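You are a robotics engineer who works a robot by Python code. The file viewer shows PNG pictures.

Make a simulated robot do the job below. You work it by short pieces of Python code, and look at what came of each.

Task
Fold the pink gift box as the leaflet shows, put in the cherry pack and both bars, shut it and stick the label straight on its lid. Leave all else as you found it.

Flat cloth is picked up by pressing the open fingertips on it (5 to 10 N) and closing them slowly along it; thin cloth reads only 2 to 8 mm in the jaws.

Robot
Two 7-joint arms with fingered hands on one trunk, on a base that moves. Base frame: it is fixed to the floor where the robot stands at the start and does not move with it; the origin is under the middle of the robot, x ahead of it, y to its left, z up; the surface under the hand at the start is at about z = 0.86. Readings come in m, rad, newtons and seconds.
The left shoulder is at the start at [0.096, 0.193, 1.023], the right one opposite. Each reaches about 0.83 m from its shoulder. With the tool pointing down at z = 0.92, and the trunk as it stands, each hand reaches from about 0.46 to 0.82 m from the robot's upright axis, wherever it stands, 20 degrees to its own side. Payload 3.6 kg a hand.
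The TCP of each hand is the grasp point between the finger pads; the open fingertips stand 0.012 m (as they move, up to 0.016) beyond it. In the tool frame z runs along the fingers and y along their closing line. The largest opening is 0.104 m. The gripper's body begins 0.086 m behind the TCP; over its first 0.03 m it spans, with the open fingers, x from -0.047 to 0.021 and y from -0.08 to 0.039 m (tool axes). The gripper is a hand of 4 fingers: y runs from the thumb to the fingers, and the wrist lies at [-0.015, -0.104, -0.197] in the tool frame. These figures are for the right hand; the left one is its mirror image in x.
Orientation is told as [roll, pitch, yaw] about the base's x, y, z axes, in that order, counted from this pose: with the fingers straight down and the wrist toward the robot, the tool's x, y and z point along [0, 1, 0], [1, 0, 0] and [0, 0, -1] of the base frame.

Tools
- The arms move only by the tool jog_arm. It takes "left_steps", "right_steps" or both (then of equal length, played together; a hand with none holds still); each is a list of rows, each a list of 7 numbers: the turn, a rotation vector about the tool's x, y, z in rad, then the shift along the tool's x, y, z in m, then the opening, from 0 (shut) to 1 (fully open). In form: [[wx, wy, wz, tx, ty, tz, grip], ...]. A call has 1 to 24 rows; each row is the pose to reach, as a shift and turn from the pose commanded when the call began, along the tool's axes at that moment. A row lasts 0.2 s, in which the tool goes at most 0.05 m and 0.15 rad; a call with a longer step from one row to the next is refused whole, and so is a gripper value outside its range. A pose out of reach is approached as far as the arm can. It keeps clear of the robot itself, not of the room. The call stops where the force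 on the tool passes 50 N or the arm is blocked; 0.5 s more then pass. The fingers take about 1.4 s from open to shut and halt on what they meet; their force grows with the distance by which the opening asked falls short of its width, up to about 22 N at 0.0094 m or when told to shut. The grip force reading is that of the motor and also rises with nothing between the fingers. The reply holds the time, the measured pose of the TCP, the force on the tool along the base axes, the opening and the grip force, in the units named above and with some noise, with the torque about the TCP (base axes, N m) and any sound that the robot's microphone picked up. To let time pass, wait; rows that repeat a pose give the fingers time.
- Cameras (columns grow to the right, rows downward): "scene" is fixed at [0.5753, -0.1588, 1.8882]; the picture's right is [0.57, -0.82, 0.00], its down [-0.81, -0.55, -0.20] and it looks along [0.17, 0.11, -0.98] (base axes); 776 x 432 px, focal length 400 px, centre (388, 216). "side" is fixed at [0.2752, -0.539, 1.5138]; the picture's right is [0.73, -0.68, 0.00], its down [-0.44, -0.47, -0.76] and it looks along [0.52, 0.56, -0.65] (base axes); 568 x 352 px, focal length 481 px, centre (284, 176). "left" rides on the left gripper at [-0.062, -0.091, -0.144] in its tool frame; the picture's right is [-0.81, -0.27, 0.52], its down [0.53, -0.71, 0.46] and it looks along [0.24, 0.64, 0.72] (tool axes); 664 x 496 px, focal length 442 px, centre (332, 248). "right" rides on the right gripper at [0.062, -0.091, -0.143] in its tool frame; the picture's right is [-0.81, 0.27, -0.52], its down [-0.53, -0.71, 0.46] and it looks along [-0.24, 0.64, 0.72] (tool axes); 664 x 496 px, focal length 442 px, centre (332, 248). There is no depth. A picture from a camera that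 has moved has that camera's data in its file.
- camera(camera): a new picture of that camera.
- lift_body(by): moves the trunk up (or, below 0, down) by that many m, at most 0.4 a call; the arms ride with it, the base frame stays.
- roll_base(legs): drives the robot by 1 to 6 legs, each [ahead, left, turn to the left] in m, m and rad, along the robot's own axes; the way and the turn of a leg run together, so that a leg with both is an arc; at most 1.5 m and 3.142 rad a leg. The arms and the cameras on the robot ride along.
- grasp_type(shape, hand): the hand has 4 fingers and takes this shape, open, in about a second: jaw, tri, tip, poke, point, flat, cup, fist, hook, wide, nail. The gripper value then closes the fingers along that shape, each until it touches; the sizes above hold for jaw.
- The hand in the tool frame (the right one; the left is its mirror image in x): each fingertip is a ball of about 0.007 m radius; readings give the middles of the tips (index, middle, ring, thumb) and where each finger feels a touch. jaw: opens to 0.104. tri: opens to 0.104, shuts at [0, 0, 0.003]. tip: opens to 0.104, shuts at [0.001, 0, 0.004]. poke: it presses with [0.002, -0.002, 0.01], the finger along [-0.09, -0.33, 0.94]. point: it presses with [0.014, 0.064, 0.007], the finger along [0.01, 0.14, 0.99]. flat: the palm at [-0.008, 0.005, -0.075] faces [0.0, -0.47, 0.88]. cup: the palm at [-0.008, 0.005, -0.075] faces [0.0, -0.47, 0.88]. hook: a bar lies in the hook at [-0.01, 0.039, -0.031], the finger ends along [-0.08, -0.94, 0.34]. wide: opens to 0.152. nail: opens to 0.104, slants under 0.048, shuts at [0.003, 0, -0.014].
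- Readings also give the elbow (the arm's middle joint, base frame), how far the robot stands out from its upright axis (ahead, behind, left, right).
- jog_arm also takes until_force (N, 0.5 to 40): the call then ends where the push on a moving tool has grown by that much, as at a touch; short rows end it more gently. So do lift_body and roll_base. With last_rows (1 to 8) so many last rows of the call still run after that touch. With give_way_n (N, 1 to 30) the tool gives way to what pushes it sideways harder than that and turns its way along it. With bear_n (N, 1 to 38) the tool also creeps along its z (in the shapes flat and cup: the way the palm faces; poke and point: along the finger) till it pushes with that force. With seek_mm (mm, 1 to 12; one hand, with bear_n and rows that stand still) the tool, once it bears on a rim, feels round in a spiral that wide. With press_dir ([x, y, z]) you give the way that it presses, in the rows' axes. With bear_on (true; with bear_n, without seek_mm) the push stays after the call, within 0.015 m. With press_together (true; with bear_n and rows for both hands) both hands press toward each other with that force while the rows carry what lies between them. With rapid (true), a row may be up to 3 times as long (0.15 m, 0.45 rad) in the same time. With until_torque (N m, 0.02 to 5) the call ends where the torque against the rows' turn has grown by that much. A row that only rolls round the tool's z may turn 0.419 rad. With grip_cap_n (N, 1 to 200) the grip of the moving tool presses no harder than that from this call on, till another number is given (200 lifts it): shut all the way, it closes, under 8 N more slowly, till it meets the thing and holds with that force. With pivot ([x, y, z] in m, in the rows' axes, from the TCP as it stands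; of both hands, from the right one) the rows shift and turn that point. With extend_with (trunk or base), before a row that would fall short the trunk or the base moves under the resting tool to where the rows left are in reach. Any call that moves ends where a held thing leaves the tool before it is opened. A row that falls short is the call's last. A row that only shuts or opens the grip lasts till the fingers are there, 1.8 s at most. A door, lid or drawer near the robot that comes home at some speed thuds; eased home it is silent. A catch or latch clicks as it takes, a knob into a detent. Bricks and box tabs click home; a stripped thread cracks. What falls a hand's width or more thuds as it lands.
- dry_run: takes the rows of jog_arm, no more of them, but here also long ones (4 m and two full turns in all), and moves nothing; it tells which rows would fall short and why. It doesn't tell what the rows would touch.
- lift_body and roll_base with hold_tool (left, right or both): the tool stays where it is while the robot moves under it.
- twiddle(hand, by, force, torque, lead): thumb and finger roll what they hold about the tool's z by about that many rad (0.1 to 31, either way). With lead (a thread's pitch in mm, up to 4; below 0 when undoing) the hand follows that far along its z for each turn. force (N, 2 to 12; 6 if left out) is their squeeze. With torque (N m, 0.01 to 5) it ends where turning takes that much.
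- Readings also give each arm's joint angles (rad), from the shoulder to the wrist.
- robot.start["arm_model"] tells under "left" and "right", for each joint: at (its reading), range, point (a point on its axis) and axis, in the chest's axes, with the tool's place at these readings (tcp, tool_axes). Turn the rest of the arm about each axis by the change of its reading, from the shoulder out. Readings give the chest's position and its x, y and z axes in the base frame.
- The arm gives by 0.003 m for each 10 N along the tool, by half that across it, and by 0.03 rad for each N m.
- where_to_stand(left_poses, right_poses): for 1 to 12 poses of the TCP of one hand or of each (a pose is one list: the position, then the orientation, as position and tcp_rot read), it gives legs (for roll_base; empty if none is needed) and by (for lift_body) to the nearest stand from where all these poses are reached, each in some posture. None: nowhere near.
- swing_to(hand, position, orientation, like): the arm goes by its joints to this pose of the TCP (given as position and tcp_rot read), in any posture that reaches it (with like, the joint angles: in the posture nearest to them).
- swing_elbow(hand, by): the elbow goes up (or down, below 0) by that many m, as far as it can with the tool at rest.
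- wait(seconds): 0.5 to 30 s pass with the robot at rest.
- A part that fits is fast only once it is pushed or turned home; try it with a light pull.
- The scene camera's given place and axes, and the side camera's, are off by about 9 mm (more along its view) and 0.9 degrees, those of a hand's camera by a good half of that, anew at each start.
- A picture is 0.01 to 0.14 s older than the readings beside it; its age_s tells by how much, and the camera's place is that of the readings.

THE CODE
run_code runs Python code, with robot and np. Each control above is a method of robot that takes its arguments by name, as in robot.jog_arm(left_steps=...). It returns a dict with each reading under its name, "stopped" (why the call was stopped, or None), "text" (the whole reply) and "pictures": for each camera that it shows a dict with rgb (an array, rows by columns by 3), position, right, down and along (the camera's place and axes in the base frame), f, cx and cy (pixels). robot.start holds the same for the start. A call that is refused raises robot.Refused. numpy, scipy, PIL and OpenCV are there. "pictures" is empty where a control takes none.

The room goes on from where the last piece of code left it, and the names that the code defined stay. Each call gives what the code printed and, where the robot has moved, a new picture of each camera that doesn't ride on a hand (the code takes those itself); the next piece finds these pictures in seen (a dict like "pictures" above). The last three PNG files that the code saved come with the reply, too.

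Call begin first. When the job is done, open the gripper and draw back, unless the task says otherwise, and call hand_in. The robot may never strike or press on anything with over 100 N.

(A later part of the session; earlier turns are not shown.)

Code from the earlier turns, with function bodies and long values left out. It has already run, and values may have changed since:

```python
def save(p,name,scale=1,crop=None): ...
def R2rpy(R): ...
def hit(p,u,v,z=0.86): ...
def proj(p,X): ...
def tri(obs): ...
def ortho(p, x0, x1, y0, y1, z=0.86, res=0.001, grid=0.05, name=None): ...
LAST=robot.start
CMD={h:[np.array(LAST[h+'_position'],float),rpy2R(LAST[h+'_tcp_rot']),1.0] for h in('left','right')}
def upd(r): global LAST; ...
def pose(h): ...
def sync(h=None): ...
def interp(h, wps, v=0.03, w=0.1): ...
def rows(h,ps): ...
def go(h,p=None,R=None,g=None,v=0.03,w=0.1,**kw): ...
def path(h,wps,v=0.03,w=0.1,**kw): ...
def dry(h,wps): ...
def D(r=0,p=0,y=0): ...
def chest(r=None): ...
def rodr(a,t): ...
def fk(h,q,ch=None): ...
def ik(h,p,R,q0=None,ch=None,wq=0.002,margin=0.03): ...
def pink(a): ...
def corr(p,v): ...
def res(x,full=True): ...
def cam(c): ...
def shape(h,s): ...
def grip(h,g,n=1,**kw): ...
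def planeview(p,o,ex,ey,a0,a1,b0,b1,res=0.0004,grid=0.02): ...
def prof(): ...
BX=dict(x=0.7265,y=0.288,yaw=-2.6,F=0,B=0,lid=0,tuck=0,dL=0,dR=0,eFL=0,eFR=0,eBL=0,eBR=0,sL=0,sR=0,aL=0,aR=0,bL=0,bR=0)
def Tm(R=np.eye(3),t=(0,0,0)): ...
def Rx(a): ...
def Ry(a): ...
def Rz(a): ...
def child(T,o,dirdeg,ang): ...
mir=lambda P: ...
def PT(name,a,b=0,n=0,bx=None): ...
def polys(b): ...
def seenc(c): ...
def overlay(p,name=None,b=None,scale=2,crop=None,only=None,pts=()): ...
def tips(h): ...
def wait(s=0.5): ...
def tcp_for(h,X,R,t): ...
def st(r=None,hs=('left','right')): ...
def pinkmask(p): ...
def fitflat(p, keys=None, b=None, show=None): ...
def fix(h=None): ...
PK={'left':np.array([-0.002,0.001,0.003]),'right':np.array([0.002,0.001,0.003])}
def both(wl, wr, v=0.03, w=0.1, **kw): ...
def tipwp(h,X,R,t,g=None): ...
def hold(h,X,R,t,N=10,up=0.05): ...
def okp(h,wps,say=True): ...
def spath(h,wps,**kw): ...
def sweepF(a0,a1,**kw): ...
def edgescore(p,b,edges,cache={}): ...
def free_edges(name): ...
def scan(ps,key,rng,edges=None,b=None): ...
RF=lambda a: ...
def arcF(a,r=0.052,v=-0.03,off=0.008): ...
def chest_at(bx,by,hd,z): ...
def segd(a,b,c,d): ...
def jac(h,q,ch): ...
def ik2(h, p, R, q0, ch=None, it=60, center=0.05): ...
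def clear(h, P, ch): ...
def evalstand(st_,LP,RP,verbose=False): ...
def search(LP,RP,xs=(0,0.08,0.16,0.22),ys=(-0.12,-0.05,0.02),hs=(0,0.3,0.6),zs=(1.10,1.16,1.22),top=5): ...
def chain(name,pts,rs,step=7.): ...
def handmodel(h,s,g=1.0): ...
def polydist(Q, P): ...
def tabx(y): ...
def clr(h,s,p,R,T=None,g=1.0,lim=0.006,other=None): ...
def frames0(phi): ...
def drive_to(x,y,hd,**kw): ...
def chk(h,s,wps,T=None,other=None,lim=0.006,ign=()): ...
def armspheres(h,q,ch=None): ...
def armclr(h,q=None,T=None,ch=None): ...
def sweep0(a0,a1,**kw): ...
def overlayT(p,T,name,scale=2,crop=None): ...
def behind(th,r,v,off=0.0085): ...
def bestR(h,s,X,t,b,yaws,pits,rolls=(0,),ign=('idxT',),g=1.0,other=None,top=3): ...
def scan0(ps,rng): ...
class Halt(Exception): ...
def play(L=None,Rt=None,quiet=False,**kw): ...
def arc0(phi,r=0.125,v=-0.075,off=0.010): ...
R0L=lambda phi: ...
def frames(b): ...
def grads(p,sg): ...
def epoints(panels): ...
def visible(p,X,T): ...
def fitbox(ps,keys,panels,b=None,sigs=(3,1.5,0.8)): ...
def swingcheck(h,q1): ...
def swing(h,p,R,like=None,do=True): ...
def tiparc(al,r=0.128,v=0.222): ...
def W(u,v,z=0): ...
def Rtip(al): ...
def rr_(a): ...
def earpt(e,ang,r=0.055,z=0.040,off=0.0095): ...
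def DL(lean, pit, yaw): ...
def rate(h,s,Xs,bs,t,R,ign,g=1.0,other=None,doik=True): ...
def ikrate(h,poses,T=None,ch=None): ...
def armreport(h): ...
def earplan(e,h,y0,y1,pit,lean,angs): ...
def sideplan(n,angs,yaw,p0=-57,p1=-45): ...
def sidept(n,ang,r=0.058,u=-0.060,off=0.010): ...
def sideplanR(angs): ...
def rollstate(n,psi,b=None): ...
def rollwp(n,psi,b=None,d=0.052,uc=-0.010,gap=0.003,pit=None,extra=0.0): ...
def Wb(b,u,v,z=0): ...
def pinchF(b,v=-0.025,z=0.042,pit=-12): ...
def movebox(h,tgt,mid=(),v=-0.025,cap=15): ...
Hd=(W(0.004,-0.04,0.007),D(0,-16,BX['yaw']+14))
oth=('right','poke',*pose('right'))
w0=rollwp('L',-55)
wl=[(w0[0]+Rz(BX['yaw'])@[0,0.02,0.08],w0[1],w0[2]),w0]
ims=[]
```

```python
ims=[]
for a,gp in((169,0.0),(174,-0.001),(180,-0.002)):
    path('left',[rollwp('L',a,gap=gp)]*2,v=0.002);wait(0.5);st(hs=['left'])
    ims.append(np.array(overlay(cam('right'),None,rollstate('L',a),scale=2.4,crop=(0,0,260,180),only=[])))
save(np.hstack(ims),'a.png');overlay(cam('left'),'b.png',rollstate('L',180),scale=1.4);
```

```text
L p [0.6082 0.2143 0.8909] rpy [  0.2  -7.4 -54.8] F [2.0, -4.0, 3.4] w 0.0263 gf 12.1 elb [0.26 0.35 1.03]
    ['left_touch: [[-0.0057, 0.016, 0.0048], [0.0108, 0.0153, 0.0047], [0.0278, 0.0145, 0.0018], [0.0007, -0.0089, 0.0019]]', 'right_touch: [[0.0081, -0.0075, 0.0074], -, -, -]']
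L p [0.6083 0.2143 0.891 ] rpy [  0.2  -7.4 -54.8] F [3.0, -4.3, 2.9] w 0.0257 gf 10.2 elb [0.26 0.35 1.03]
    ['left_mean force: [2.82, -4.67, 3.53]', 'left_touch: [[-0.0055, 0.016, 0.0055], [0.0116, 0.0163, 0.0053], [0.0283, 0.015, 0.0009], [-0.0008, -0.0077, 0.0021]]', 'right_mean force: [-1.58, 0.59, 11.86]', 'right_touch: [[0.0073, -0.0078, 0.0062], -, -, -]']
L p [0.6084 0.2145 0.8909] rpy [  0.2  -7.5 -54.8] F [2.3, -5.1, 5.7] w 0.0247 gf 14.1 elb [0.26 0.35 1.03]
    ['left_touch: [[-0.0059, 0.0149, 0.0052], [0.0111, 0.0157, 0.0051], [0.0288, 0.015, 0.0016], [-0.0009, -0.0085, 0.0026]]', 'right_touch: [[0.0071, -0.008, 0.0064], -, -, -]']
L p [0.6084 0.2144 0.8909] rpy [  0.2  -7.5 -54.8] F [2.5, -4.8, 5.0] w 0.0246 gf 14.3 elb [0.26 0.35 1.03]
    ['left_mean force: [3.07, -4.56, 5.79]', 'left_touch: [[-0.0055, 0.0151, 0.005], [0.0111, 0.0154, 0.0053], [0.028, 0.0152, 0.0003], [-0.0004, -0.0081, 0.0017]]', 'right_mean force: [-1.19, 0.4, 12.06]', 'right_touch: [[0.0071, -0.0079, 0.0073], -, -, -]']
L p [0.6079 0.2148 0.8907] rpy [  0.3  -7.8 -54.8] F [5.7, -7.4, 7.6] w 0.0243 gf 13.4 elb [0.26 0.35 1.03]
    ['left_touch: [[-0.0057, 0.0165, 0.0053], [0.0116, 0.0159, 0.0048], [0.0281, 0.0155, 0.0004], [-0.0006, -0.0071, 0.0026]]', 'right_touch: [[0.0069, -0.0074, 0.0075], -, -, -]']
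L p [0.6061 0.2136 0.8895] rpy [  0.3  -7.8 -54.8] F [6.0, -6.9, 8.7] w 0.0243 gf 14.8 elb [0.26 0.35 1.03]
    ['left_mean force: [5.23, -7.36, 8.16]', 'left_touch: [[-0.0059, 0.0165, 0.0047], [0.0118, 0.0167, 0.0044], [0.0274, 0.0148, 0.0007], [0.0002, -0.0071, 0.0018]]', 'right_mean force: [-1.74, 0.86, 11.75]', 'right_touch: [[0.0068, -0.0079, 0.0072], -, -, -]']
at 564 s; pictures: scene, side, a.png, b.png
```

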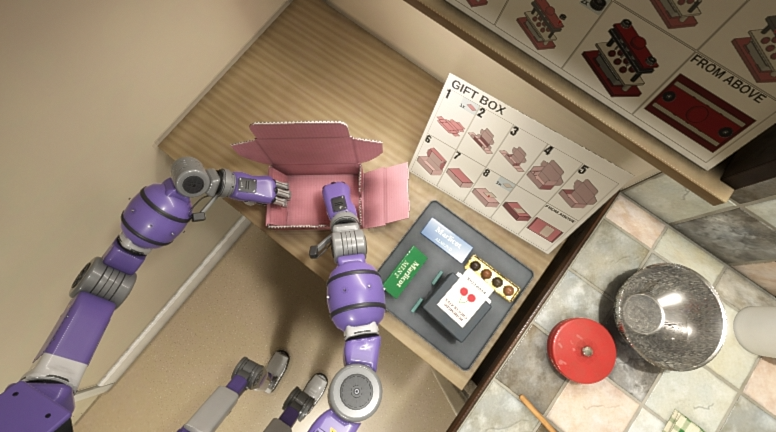

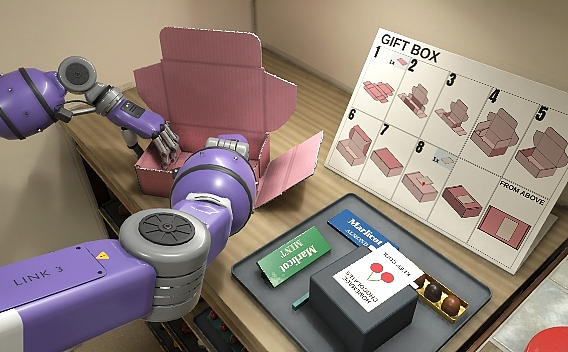

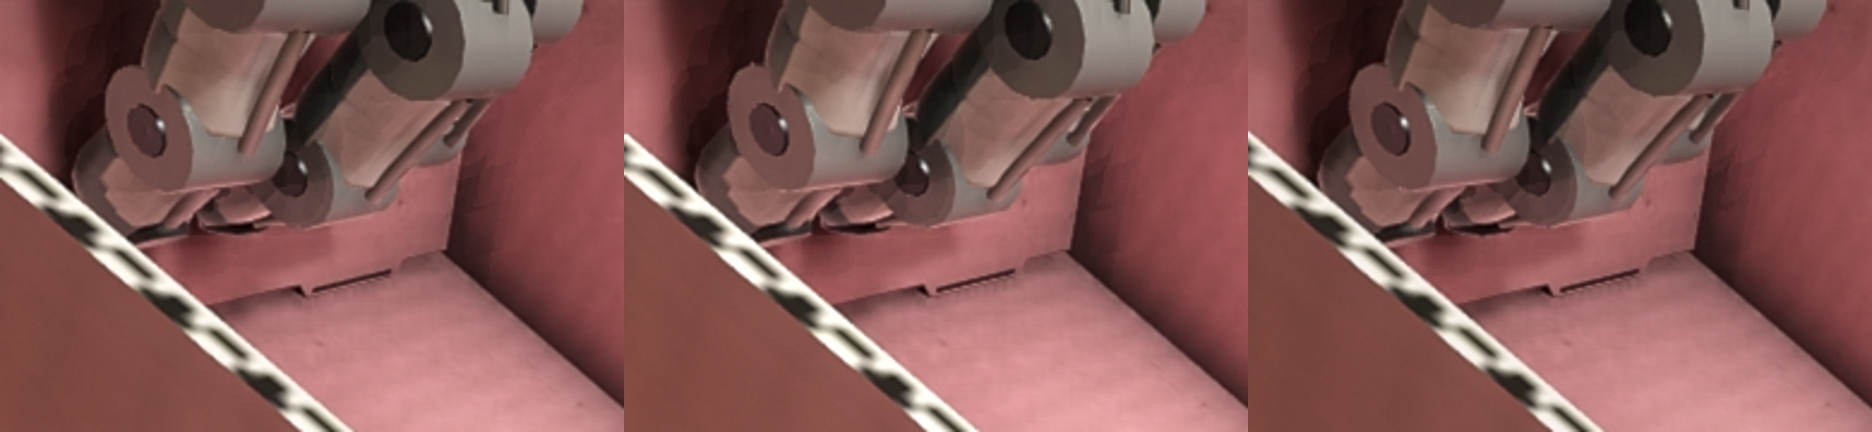

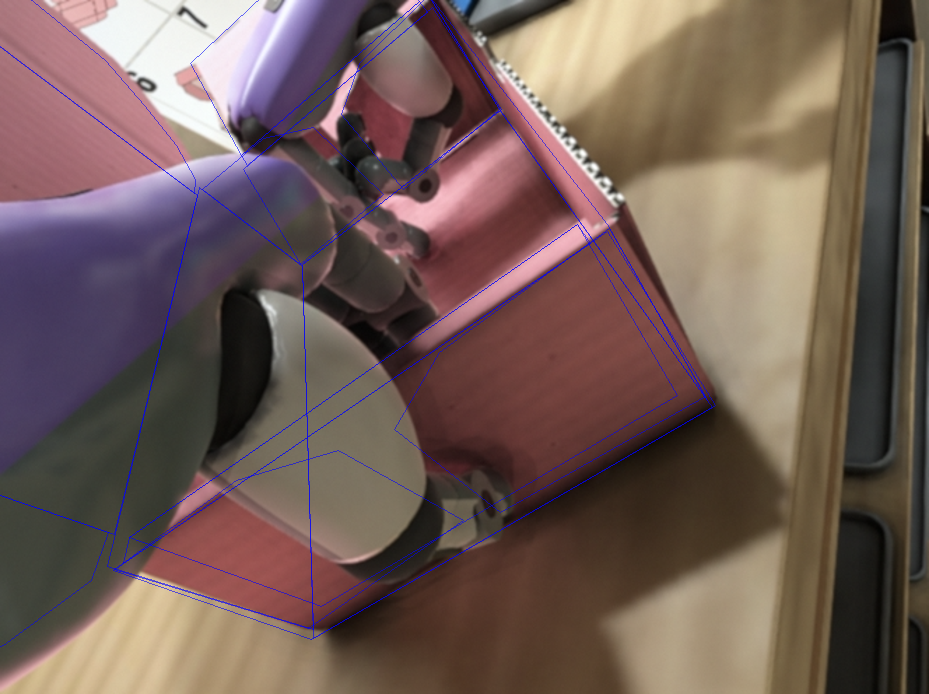

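```python
import inspect
r=robot.wait(seconds=0.5); upd(r)
print(r['text'])
print(BX)
pl=cam('left'); pr=cam('right'); ps=cam('side')
save(pl,'l.png',1.5); save(pr,'r.png',1.5); save(ps,'s.png',2)
```

```text
t: 564.5
left_position: [0.6061, 0.2136, 0.8895]
left_tcp_rot: [0.005, -0.136, -0.957]
left_contact_force: [5.6, -7.0, 7.8]
left_mean force: [5.07, -6.98, 8.23]
left_torque: [-0.15, -0.1, -0.09]
left_grip_width: 0.0244
left_grip_force: 14.2
left_shape: jaw
left_fingertips: [[-0.0063, 0.0213, 0.0037], [0.0116, 0.0203, 0.0045], [0.0282, 0.0207, 0.0001], [-0.0007, -0.0128, 0.0009]]
left_touch: [[-0.0057, 0.017, 0.0047], [0.0108, 0.0167, 0.0054], [0.0281, 0.0157, 0.0012], [-0.0013, -0.0073, 0.002]]
left_joint angles: [1.164, 0.545, -0.499, 1.26, 1.316, -1.239, -0.864]
left_elbow: [0.2569, 0.3495, 1.0322]
right_position: [0.7073, 0.0997, 0.8713]
right_tcp_rot: [0.003, -0.284, 0.87]
right_contact_force: [-0.9, 0.3, 12.0]
right_mean force: [-1.54, 0.55, 11.89]
right_torque: [0.03, 0.1, -0.01]
right_grip_width: 0.0
right_grip_force: 0.2
right_shape: poke
right_fingertips: [[0.0038, -0.009, -0.0009], [-0.0092, -0.003, -0.046], [-0.0247, -0.0074, -0.0545], [0.0066, -0.0041, -0.0404]]
right_touch: [[0.0071, -0.0085, 0.0072], -, -, -]
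right_joint angles: [1.639, 0.197, -1.55, 0.86, 1.499, -0.393, -0.188]
right_elbow: [0.4042, -0.2052, 1.1093]
trunk travel left (down, up): [-0.444, 0.092]
robot x, y, heading: [0.0254, -0.0206, 0.106]
stands out: [0.728, 0.26, 0.415, 0.292]
chest position: [0.0705, -0.0179, 1.2244]
chest axes: [[0.9104, 0.0995, -0.4016], [-0.1083, 0.9941, 0.0008], [0.3993, 0.0427, 0.9158]]
{'x': 0.6776, 'y': 0.1317, 'yaw': 35.8, 'F': 88.4, 'B': 86.3, 'lid': 0.1, 'tuck': 0, 'dL': 0, 'dR': 0, 'eFL': 90.0, 'eFR': 97.8, 'eBL': 91.9, 'eBR': 92.9, 'sL': 54.8, 'sR': 43.2, 'aL': 1.2, 'aR': 0, 'bL': 0, 'bR': 0, 'flip': False}
at 565 s; pictures: scene, side, l.png, r.png, s.png
```

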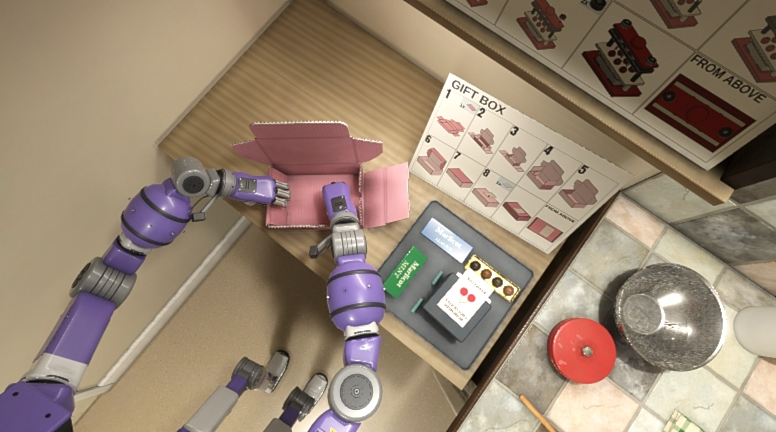

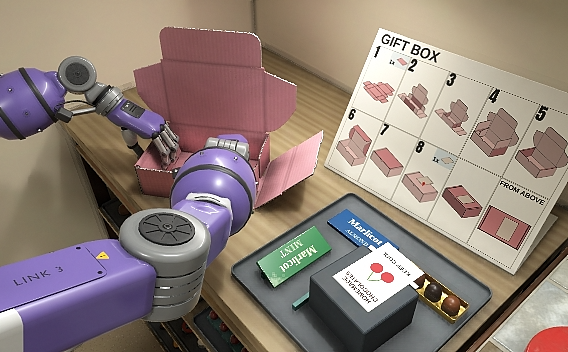

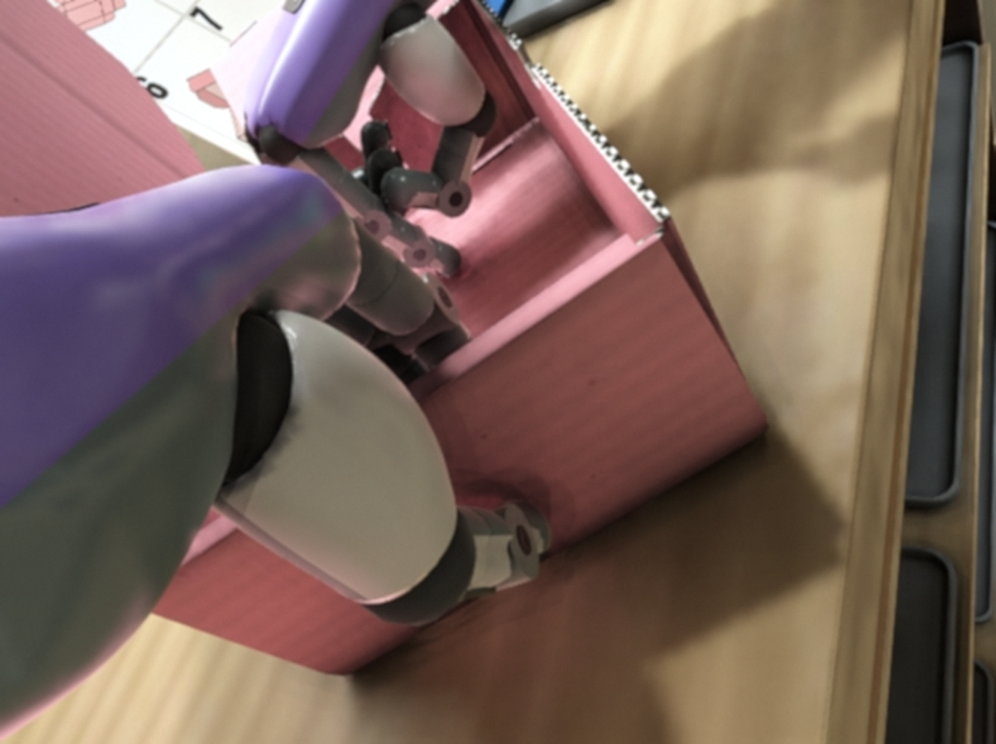

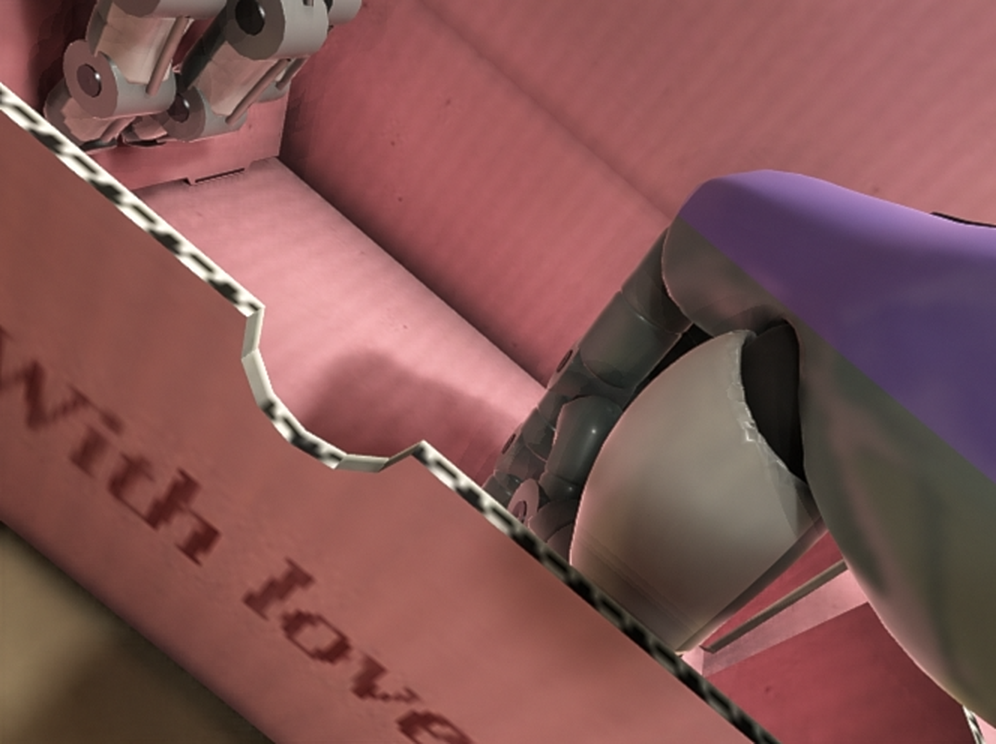

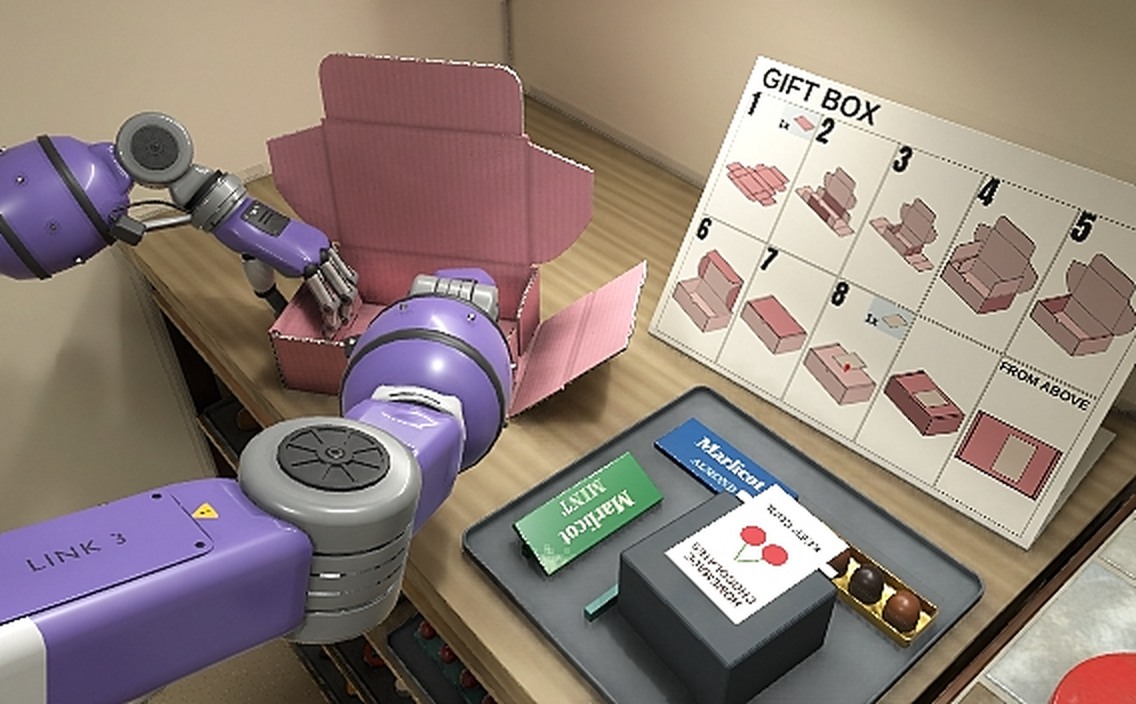

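```python
p,R,g=CMD['left']; print(p,g)
go('left',p+np.array([0,0,0.003]),R,g,v=0.01)
r=robot.wait(seconds=0.5); upd(r); print(r['left_mean force'] if 'left_mean force' in r else r['text'], r['left_grip_width'])
pr=cam('right'); save(pr,'r.png',4,(20,20,260,200))
```

```text
[0.6039 0.2168 0.8847] 0.09889174717584337
L p [0.605  0.2155 0.8911] rpy [  0.2  -7.7 -54.7] F [5.1, -6.1, 4.8] w 0.0245 gf 14.2 elb [0.26 0.35 1.03]
    ['left_touch: [[-0.0059, 0.0167, 0.0053], [0.0113, 0.016, 0.0055], [0.0281, 0.0147, 0.0006], [-0.0008, -0.0066, 0.0025]]', 'right_touch: [[0.0067, -0.0076, 0.0064], -, -, -]']
[5.63, -5.88, 4.24] 0.0244
at 566 s; pictures: scene, side, r.png
```

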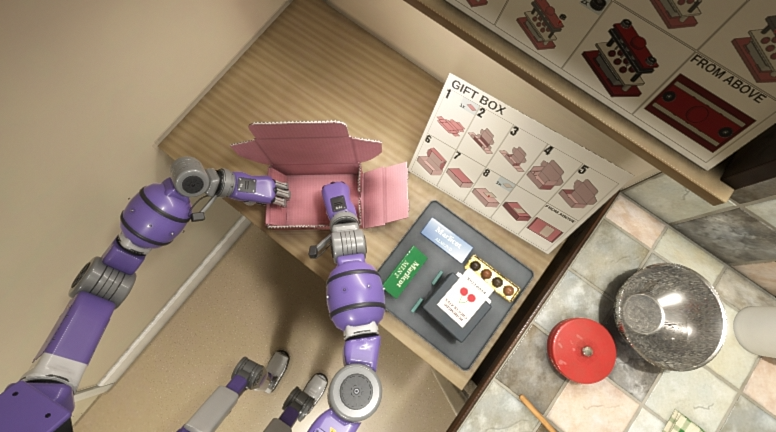

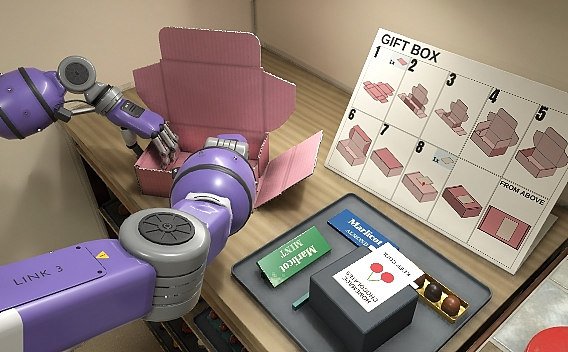

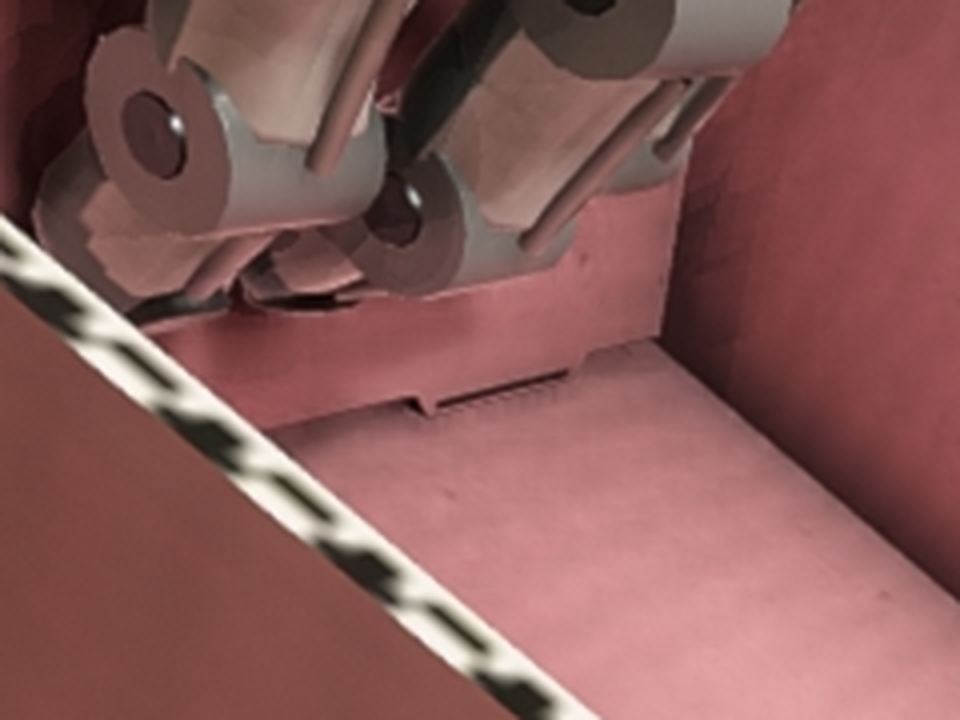

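```python
p,R,g=CMD['left']
go('left',p+np.array([0,0,0.003]),R,g,v=0.01)
r=robot.wait(seconds=0.5); upd(r); print(r['left_mean force'], r['left_grip_width'])
p,R,g=CMD['left']
r=robot.jog_arm(left_steps=[[0,0,0,0,0,0,0.0]]*2,grip_cap_n=20); upd(r); CMD['left'][2]=0.0
print(r['text'])
pr=cam('right'); save(pr,'r.png',4,(20,20,260,200))
pl=cam('left'); save(pl,'l.png',1.5)
```

```text
L p [0.6052 0.2158 0.8904] rpy [  0.2  -7.4 -54.7] F [5.8, -5.3, -0.6] w 0.0234 gf 13.8 elb [0.26 0.35 1.04]
    ['left_touch: [[-0.0055, 0.0161, 0.0049], [0.0111, 0.0159, 0.0049], [0.0273, 0.0153, 0.0006], [-0.0013, -0.0073, 0.0021]]', 'right_touch: [[0.007, -0.0072, 0.007], -, -, -]']
[5.98, -5.24, -0.66] 0.0232
t: 567.4
left_position: [0.6052, 0.2163, 0.8903]
left_tcp_rot: [0.005, -0.129, -0.955]
left_contact_force: [5.8, -5.2, -0.7]
left_mean force: [5.72, -5.54, -0.74]
left_torque: [-0.08, -0.06, -0.02]
left_grip_width: 0.0229
left_grip_force: 19.7
left_shape: jaw
left_fingertips: [[-0.0068, 0.0214, 0.0035], [0.0116, 0.0203, 0.0045], [0.0268, 0.0201, 0.0003], [-0.0017, -0.0126, 0.0015]]
left_touch: [[-0.0066, 0.0163, 0.0048], [0.0107, 0.0167, 0.0048], [0.0271, 0.0155, 0.0011], [-0.0014, -0.008, 0.0016]]
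left_joint angles: [1.166, 0.55, -0.501, 1.267, 1.312, -1.248, -0.853]
left_elbow: [0.2559, 0.3503, 1.0365]
right_position: [0.704, 0.1019, 0.8711]
right_tcp_rot: [0.006, -0.283, 0.871]
right_contact_force: [-4.6, 1.5, 12.8]
right_mean force: [-4.28, 1.36, 12.46]
right_torque: [0.01, 0.12, -0.04]
right_grip_width: 0.0
right_grip_force: 0.0
right_shape: poke
right_fingertips: [[0.0037, -0.0081, -0.0013], [-0.0092, -0.003, -0.046], [-0.0247, -0.0074, -0.0545], [0.0066, -0.0041, -0.0404]]
right_touch: [[0.0074, -0.007, 0.0073], -, -, -]
right_joint angles: [1.641, 0.197, -1.552, 0.866, 1.497, -0.394, -0.183]
right_elbow: [0.4052, -0.2075, 1.1108]
left joints allow a turn about the tool's z of: [0.873, -3.316]
trunk travel left (down, up): [-0.444, 0.092]
robot x, y, heading: [0.0254, -0.0206, 0.106]
stands out: [0.727, 0.26, 0.417, 0.292]
chest position: [0.0709, -0.0173, 1.2244]
chest axes: [[0.9102, 0.0993, -0.402], [-0.1083, 0.9941, 0.0004], [0.3997, 0.0432, 0.9156]]
at 567 s; pictures: scene, side, r.png, l.png
```

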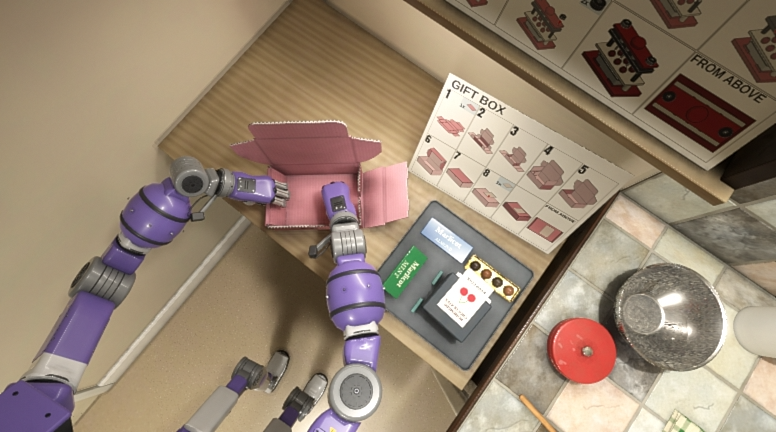

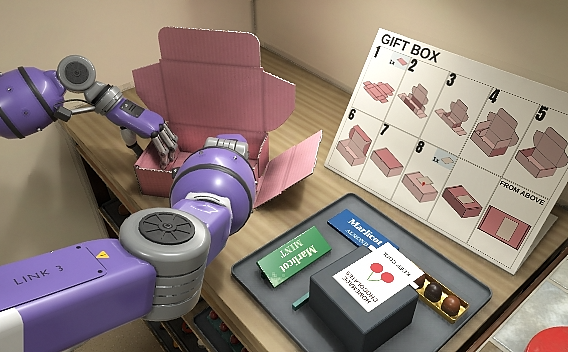

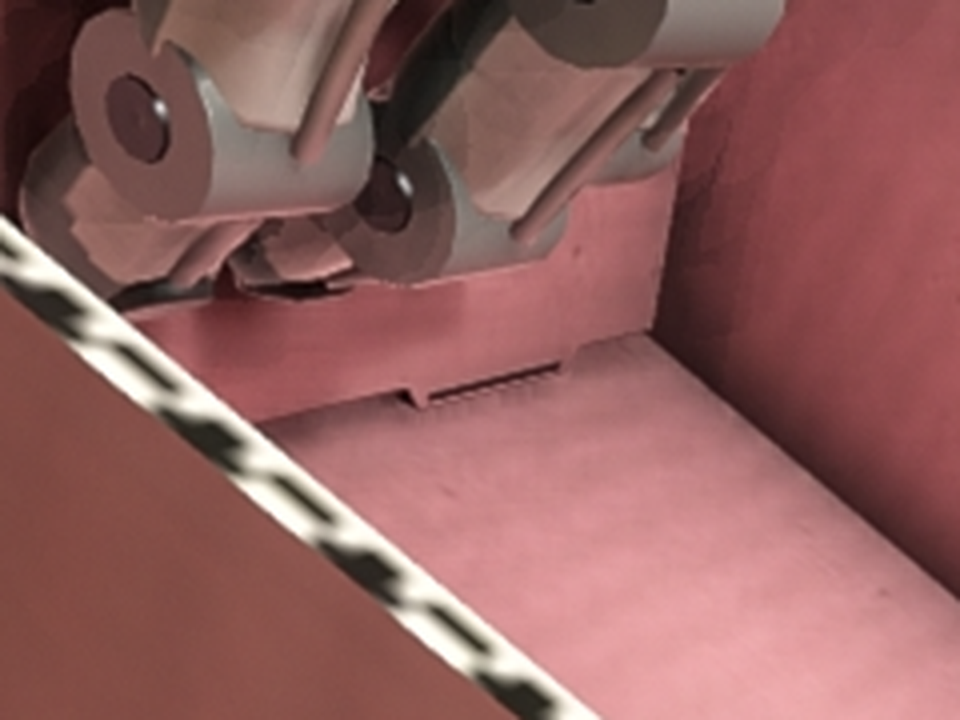

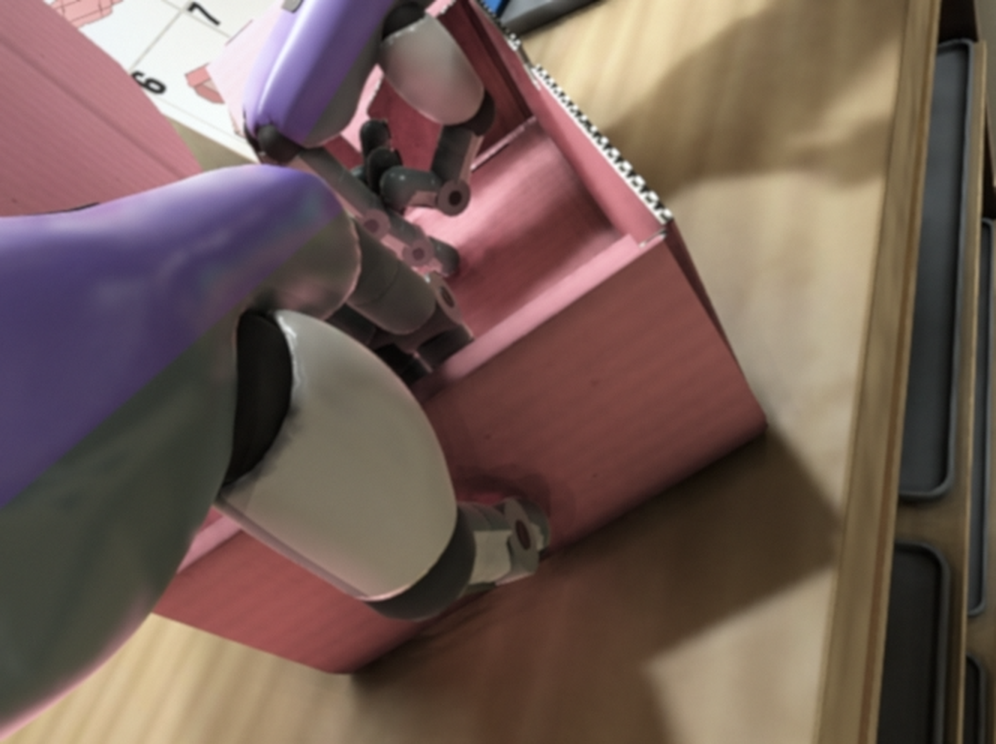

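```python
print(CMD['left'][0], R2rpy(CMD['left'][1]))
p,R,g=CMD['left']
# ease the outward pull by 2 mm, then tilt about the thumb contact
go('left',p+R@np.array([0,0.002,0]),R,0.0,v=0.01)
def tilt(h,deg,piv,g=0.0,n=3):
    p,R,_=CMD[h]
    P=p+R@np.array(piv)
    wps=[]
    for k in range(1,n+1):
        Rk=R@Rx(np.radians(deg*k/n)) if abs(np.linalg.norm(Rx(1.0)@[0,1,0]-np.array([0,np.cos(1),np.sin(1)])))<1e-6 else R@Rx(deg*k/n)
        wps.append((P-Rk@np.array(piv),Rk,g))
    return wps
wps=tilt('left',-6,[0,-0.008,0.002])
print([ (np.round(w[0],4),R2rpy(w[1])) for w in wps])
r=path('left',wps,v=0.01,w=0.04)
print(LAST['text'] if isinstance(LAST,dict) and 'text' in LAST else '')
pr=cam('right'); save(pr,'r.png',4,(20,20,260,200))
pl=cam('left'); save(pl,'l.png',1.5)
```

```text
[0.6039 0.2168 0.8907] [-0.     -0.1222 -0.946 ]
L p [0.6055 0.2158 0.8903] rpy [  0.1  -7.4 -54.5] F [2.6, -1.4, -0.4] w 0.0224 gf 20.0 elb [0.26 0.35 1.03]
    ['left_touch: [[-0.0057, 0.0154, 0.005], [0.0097, 0.0149, 0.0054], [0.0269, 0.0137, 0.0009], [-0.0012, -0.0073, 0.0017]]', 'right_touch: [[0.0077, -0.0075, 0.0075], -, -, -]']
[(array([0.605 , 0.2153, 0.8912]), array([-0.    , -0.1571, -0.946 ])), (array([0.6049, 0.2154, 0.8915]), array([ 0.   , -0.192, -0.946])), (array([0.6048, 0.2155, 0.8917]), array([ 0.    , -0.2269, -0.946 ]))]
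L p [0.6036 0.2172 0.8919] rpy [  0.  -13.  -54.4] F [0.3, -0.9, -3.1] w 0.0195 gf 20.0 elb [0.25 0.35 1.02]
    ['left_touch: [[-0.0062, 0.012, 0.0037], [0.0107, 0.0122, 0.0033], [0.0269, 0.0123, 0.0], [0.0002, -0.0059, 0.0016]]', 'right_touch: [[0.0074, -0.0071, 0.0065], -, -, -]']
t: 569.1
left_position: [0.6036, 0.2172, 0.8919]
left_tcp_rot: [0.0, -0.227, -0.949]
left_contact_force: [0.3, -0.9, -3.1]
left_torque: [0.09, 0.06, -0.03]
left_grip_width: 0.0195
left_grip_force: 20.0
left_shape: jaw
left_fingertips: [[-0.006, 0.0168, 0.0041], [0.0105, 0.017, 0.0037], [0.0278, 0.0182, -0.0004], [-0.001, -0.0108, 0.0004]]
left_touch: [[-0.0062, 0.012, 0.0037], [0.0107, 0.0122, 0.0033], [0.0269, 0.0123, 0.0], [0.0002, -0.0059, 0.0016]]
left_joint angles: [1.108, 0.557, -0.44, 1.278, 1.382, -1.201, -0.922]
left_elbow: [0.2492, 0.3526, 1.0226]
right_position: [0.7041, 0.1017, 0.8712]
right_tcp_rot: [0.004, -0.281, 0.871]
right_contact_force: [-2.9, 0.8, 11.7]
right_torque: [-0.01, 0.17, -0.01]
right_grip_width: 0.0
right_grip_force: 0.1
right_shape: poke
right_fingertips: [[0.0037, -0.0081, -0.0013], [-0.0092, -0.003, -0.046], [-0.0247, -0.0074, -0.0545], [0.0066, -0.0041, -0.0404]]
right_touch: [[0.0074, -0.0071, 0.0065], -, -, -]
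right_joint angles: [1.641, 0.199, -1.552, 0.866, 1.497, -0.394, -0.183]
right_elbow: [0.4052, -0.2075, 1.1108]
left joints allow a turn about the tool's z of: [0.873, -3.491]
trunk travel left (down, up): [-0.444, 0.092]
robot x, y, heading: [0.0253, -0.0206, 0.106]
stands out: [0.728, 0.26, 0.426, 0.292]
chest position: [0.07, -0.0185, 1.2235]
chest axes: [[0.9103, 0.0992, -0.4019], [-0.1084, 0.9941, 0.0], [0.3995, 0.0435, 0.9157]]
at 570 s; pictures: scene, side, r.png, l.png
```

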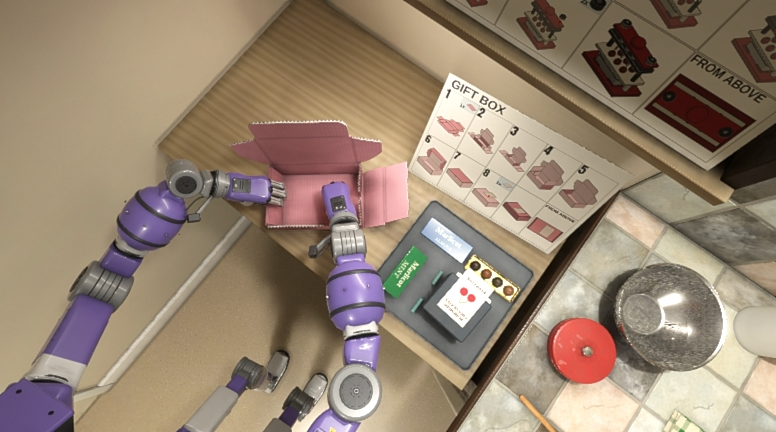

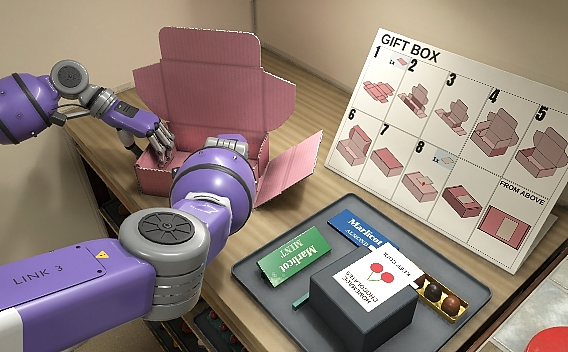

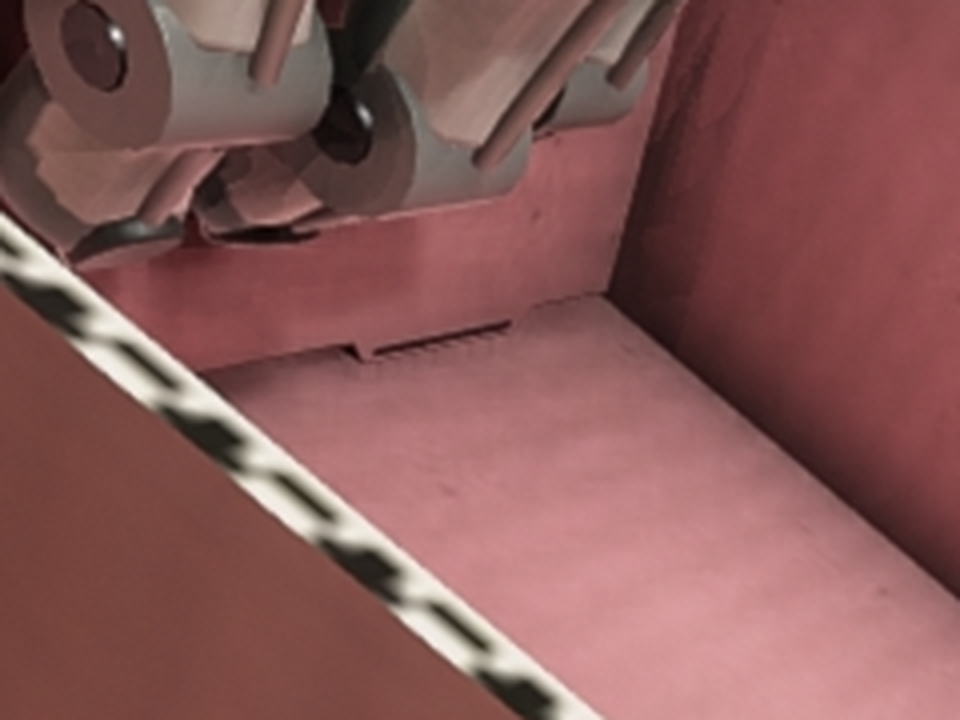

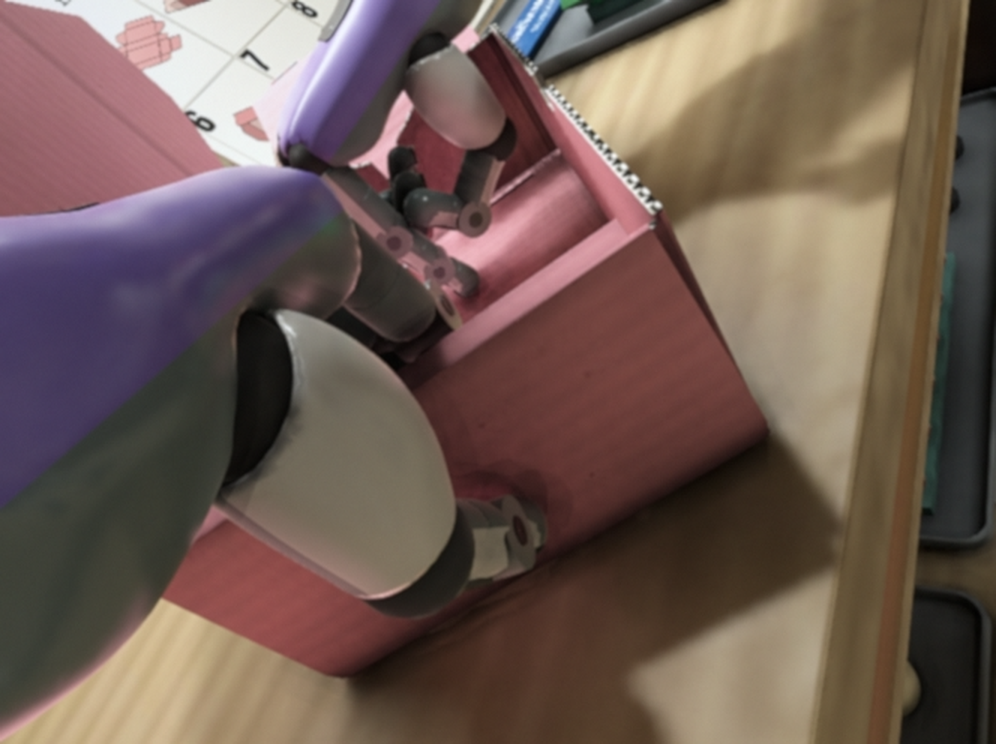

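```python
wps=tilt('left',-6,[0,-0.006,0.002])
vdir=np.array([-np.sin(np.radians(35.8)),np.cos(np.radians(35.8)),0])
wps=[(w[0]+vdir*0.0015*(k+1)/3+np.array([0,0,-0.001*(k+1)/3]),w[1],w[2]) for k,w in enumerate(wps)]
r=path('left',wps,v=0.01,w=0.04)
r=robot.wait(seconds=0.5); upd(r); print([l for l in r['text'].split('\n') if l.startswith('left') or 'sound' in l or 'click' in l])
pr=cam('right'); save(pr,'r.png',4,(20,0,260,180))
pl=cam('left'); save(pl,'l.png',1.5)
```

```text
L p [0.6021 0.2179 0.8908] rpy [ -0.1 -18.9 -54.7] F [3.3, -1.2, -6.1] w 0.0171 gf 20.1 elb [0.23 0.35 1.01]
    ['left_touch: [[-0.0056, 0.0107, 0.0026], [0.0104, 0.0106, 0.0022], [0.0274, 0.0108, -0.0009], [0.0, -0.0035, 0.0016]]', 'right_touch: [[0.0064, -0.0062, 0.0068], -, -, -]']
['left_position: [0.6023, 0.2181, 0.8906]', 'left_tcp_rot: [-0.001, -0.329, -0.954]', 'left_contact_force: [1.6, 0.1, -4.6]', 'left_mean force: [1.92, -0.58, -4.9]', 'left_torque: [0.09, 0.09, -0.02]', 'left_grip_width: 0.0165', 'left_grip_force: 19.7', 'left_shape: jaw', 'left_fingertips: [[-0.0056, 0.0152, 0.0022], [0.0113, 0.0149, 0.0031], [0.0273, 0.0162, 0.0], [-0.001, -0.0093, 0.0011]]', 'left_touch: [[-0.0052, 0.0115, 0.0025], [0.011, 0.0104, 0.0024], [0.0267, 0.011, -0.0007], [-0.0009, -0.004, 0.0014]]', 'left_joint angles: [1.054, 0.555, -0.375, 1.267, 1.468, -1.168, -1.018]', 'left_elbow: [0.2355, 0.3512, 1.0159]']
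at 571 s; pictures: scene, side, r.png, l.png
```

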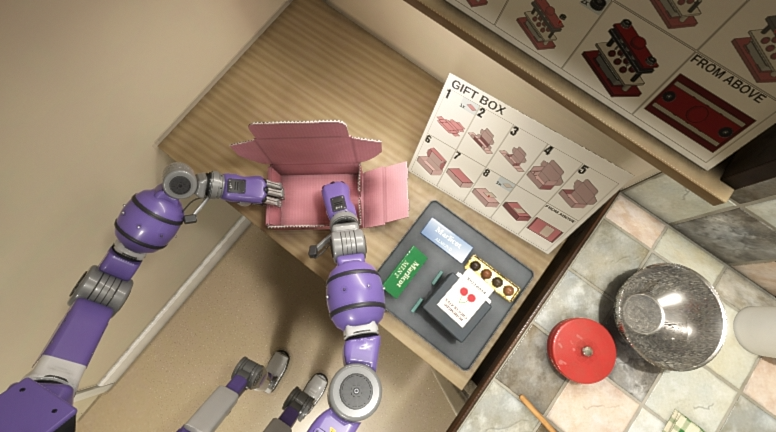

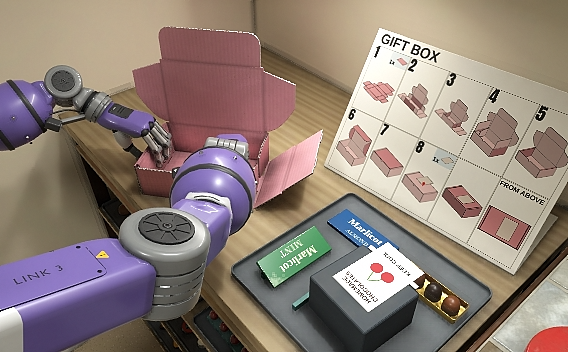

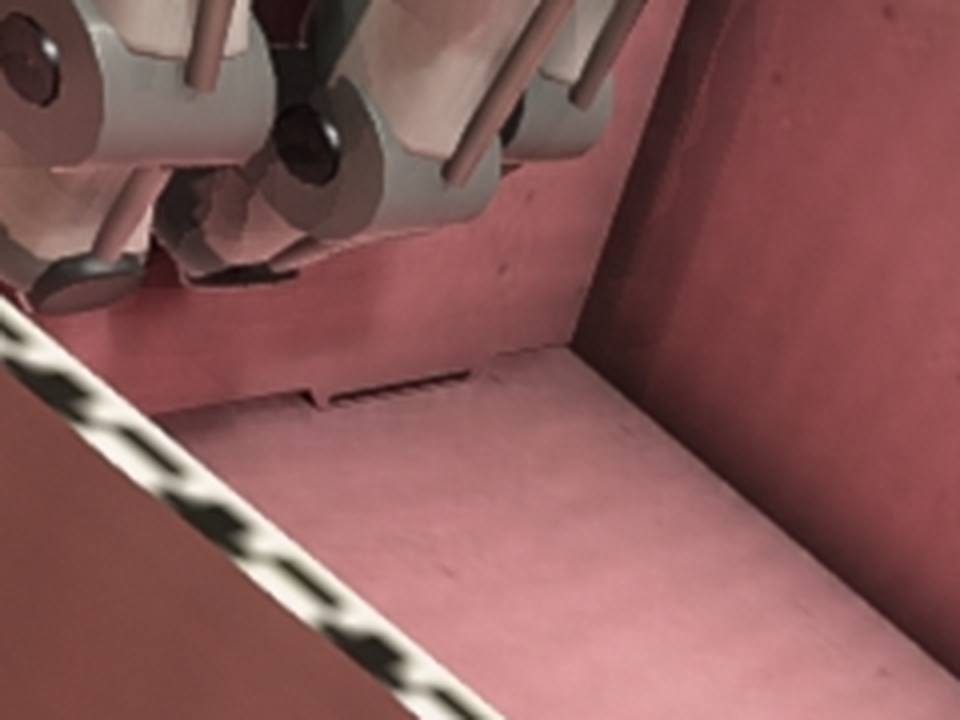

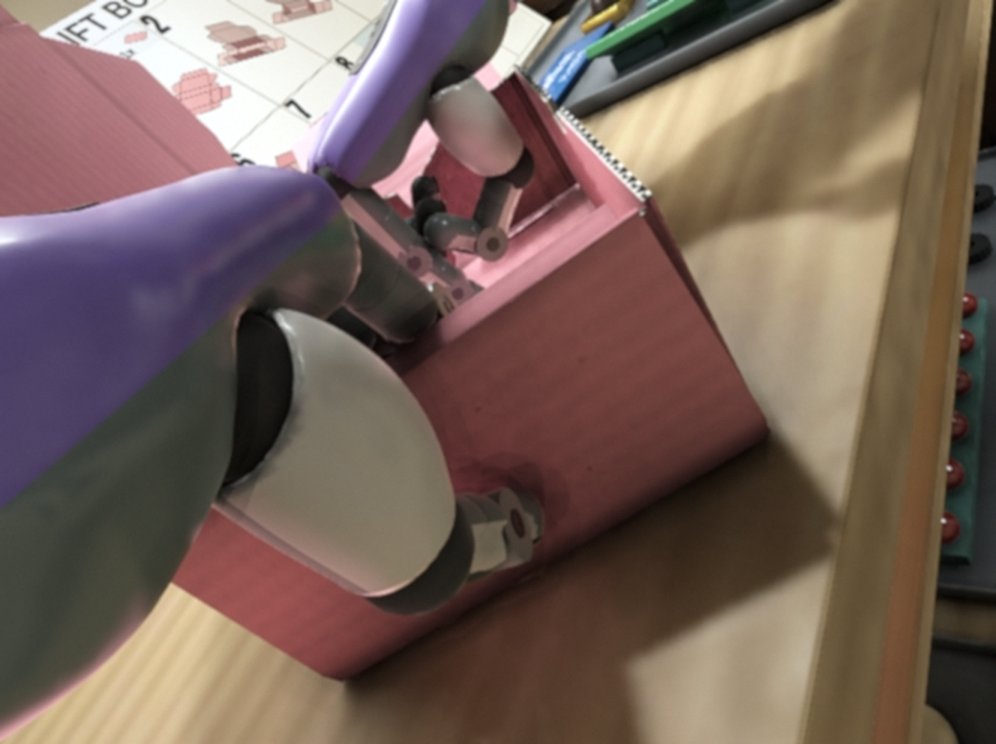

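```python
def snd(r):
    return [l for l in r['text'].split('\n') if any(k in l.lower() for k in ('sound','click','heard','thud','crack','stopped'))]
r=robot.jog_arm(left_steps=[[0,0,0,0,0,0,0.0]]*3,grip_cap_n=22); upd(r); print(r['left_grip_width'],snd(r))
wps=tilt('left',-5,[0,-0.004,0.002])
wps=[(w[0]+vdir*0.001*(k+1)/3+np.array([0,0,-0.001*(k+1)/3]),w[1],w[2]) for k,w in enumerate(wps)]
r=path('left',wps,v=0.01,w=0.04); print(snd(LAST))
r=robot.wait(seconds=0.5); upd(r); print([l for l in r['text'].split('\n') if l.startswith('left')],snd(r))
pr=cam('right'); save(pr,'r.png',4,(20,0,260,180))
pl=cam('left'); save(pl,'l.png',1.5)
```

```text
0.0138 []
L p [0.6024 0.2199 0.8911] rpy [  0.  -23.3 -54.4] F [1.0, -2.6, -5.9] w 0.0133 gf 22.7 elb [0.23 0.35 1.01]
    ['left_touch: [[-0.0067, 0.0079, -0.0002], [0.0117, 0.0074, 0.0013], [0.027, 0.0094, -0.0028], [0.0005, -0.0035, 0.0016]]', 'right_touch: [[0.0073, -0.006, 0.0073], -, -, -]']
[]
['left_position: [0.6024, 0.22, 0.8911]', 'left_tcp_rot: [0.0, -0.406, -0.949]', 'left_contact_force: [1.5, -2.8, -4.6]', 'left_mean force: [1.22, -2.53, -4.93]', 'left_torque: [0.39, 0.26, -0.02]', 'left_grip_width: 0.0133', 'left_grip_force: 22.2', 'left_shape: jaw', 'left_fingertips: [[-0.006, 0.0124, 0.0023], [0.0124, 0.0128, 0.0033], [0.0281, 0.0137, -0.0005], [0.0004, -0.0075, 0.0007]]', 'left_touch: [[-0.0063, 0.0084, 0.0008], [0.012, 0.008, 0.0014], [0.0273, 0.009, -0.0033], [0.0004, -0.0031, 0.0017]]', 'left_joint angles: [1.021, 0.562, -0.346, 1.26, 1.553, -1.133, -1.087]', 'left_elbow: [0.2261, 0.3529, 1.0096]'] []
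at 574 s; pictures: scene, side, r.png, l.png
```

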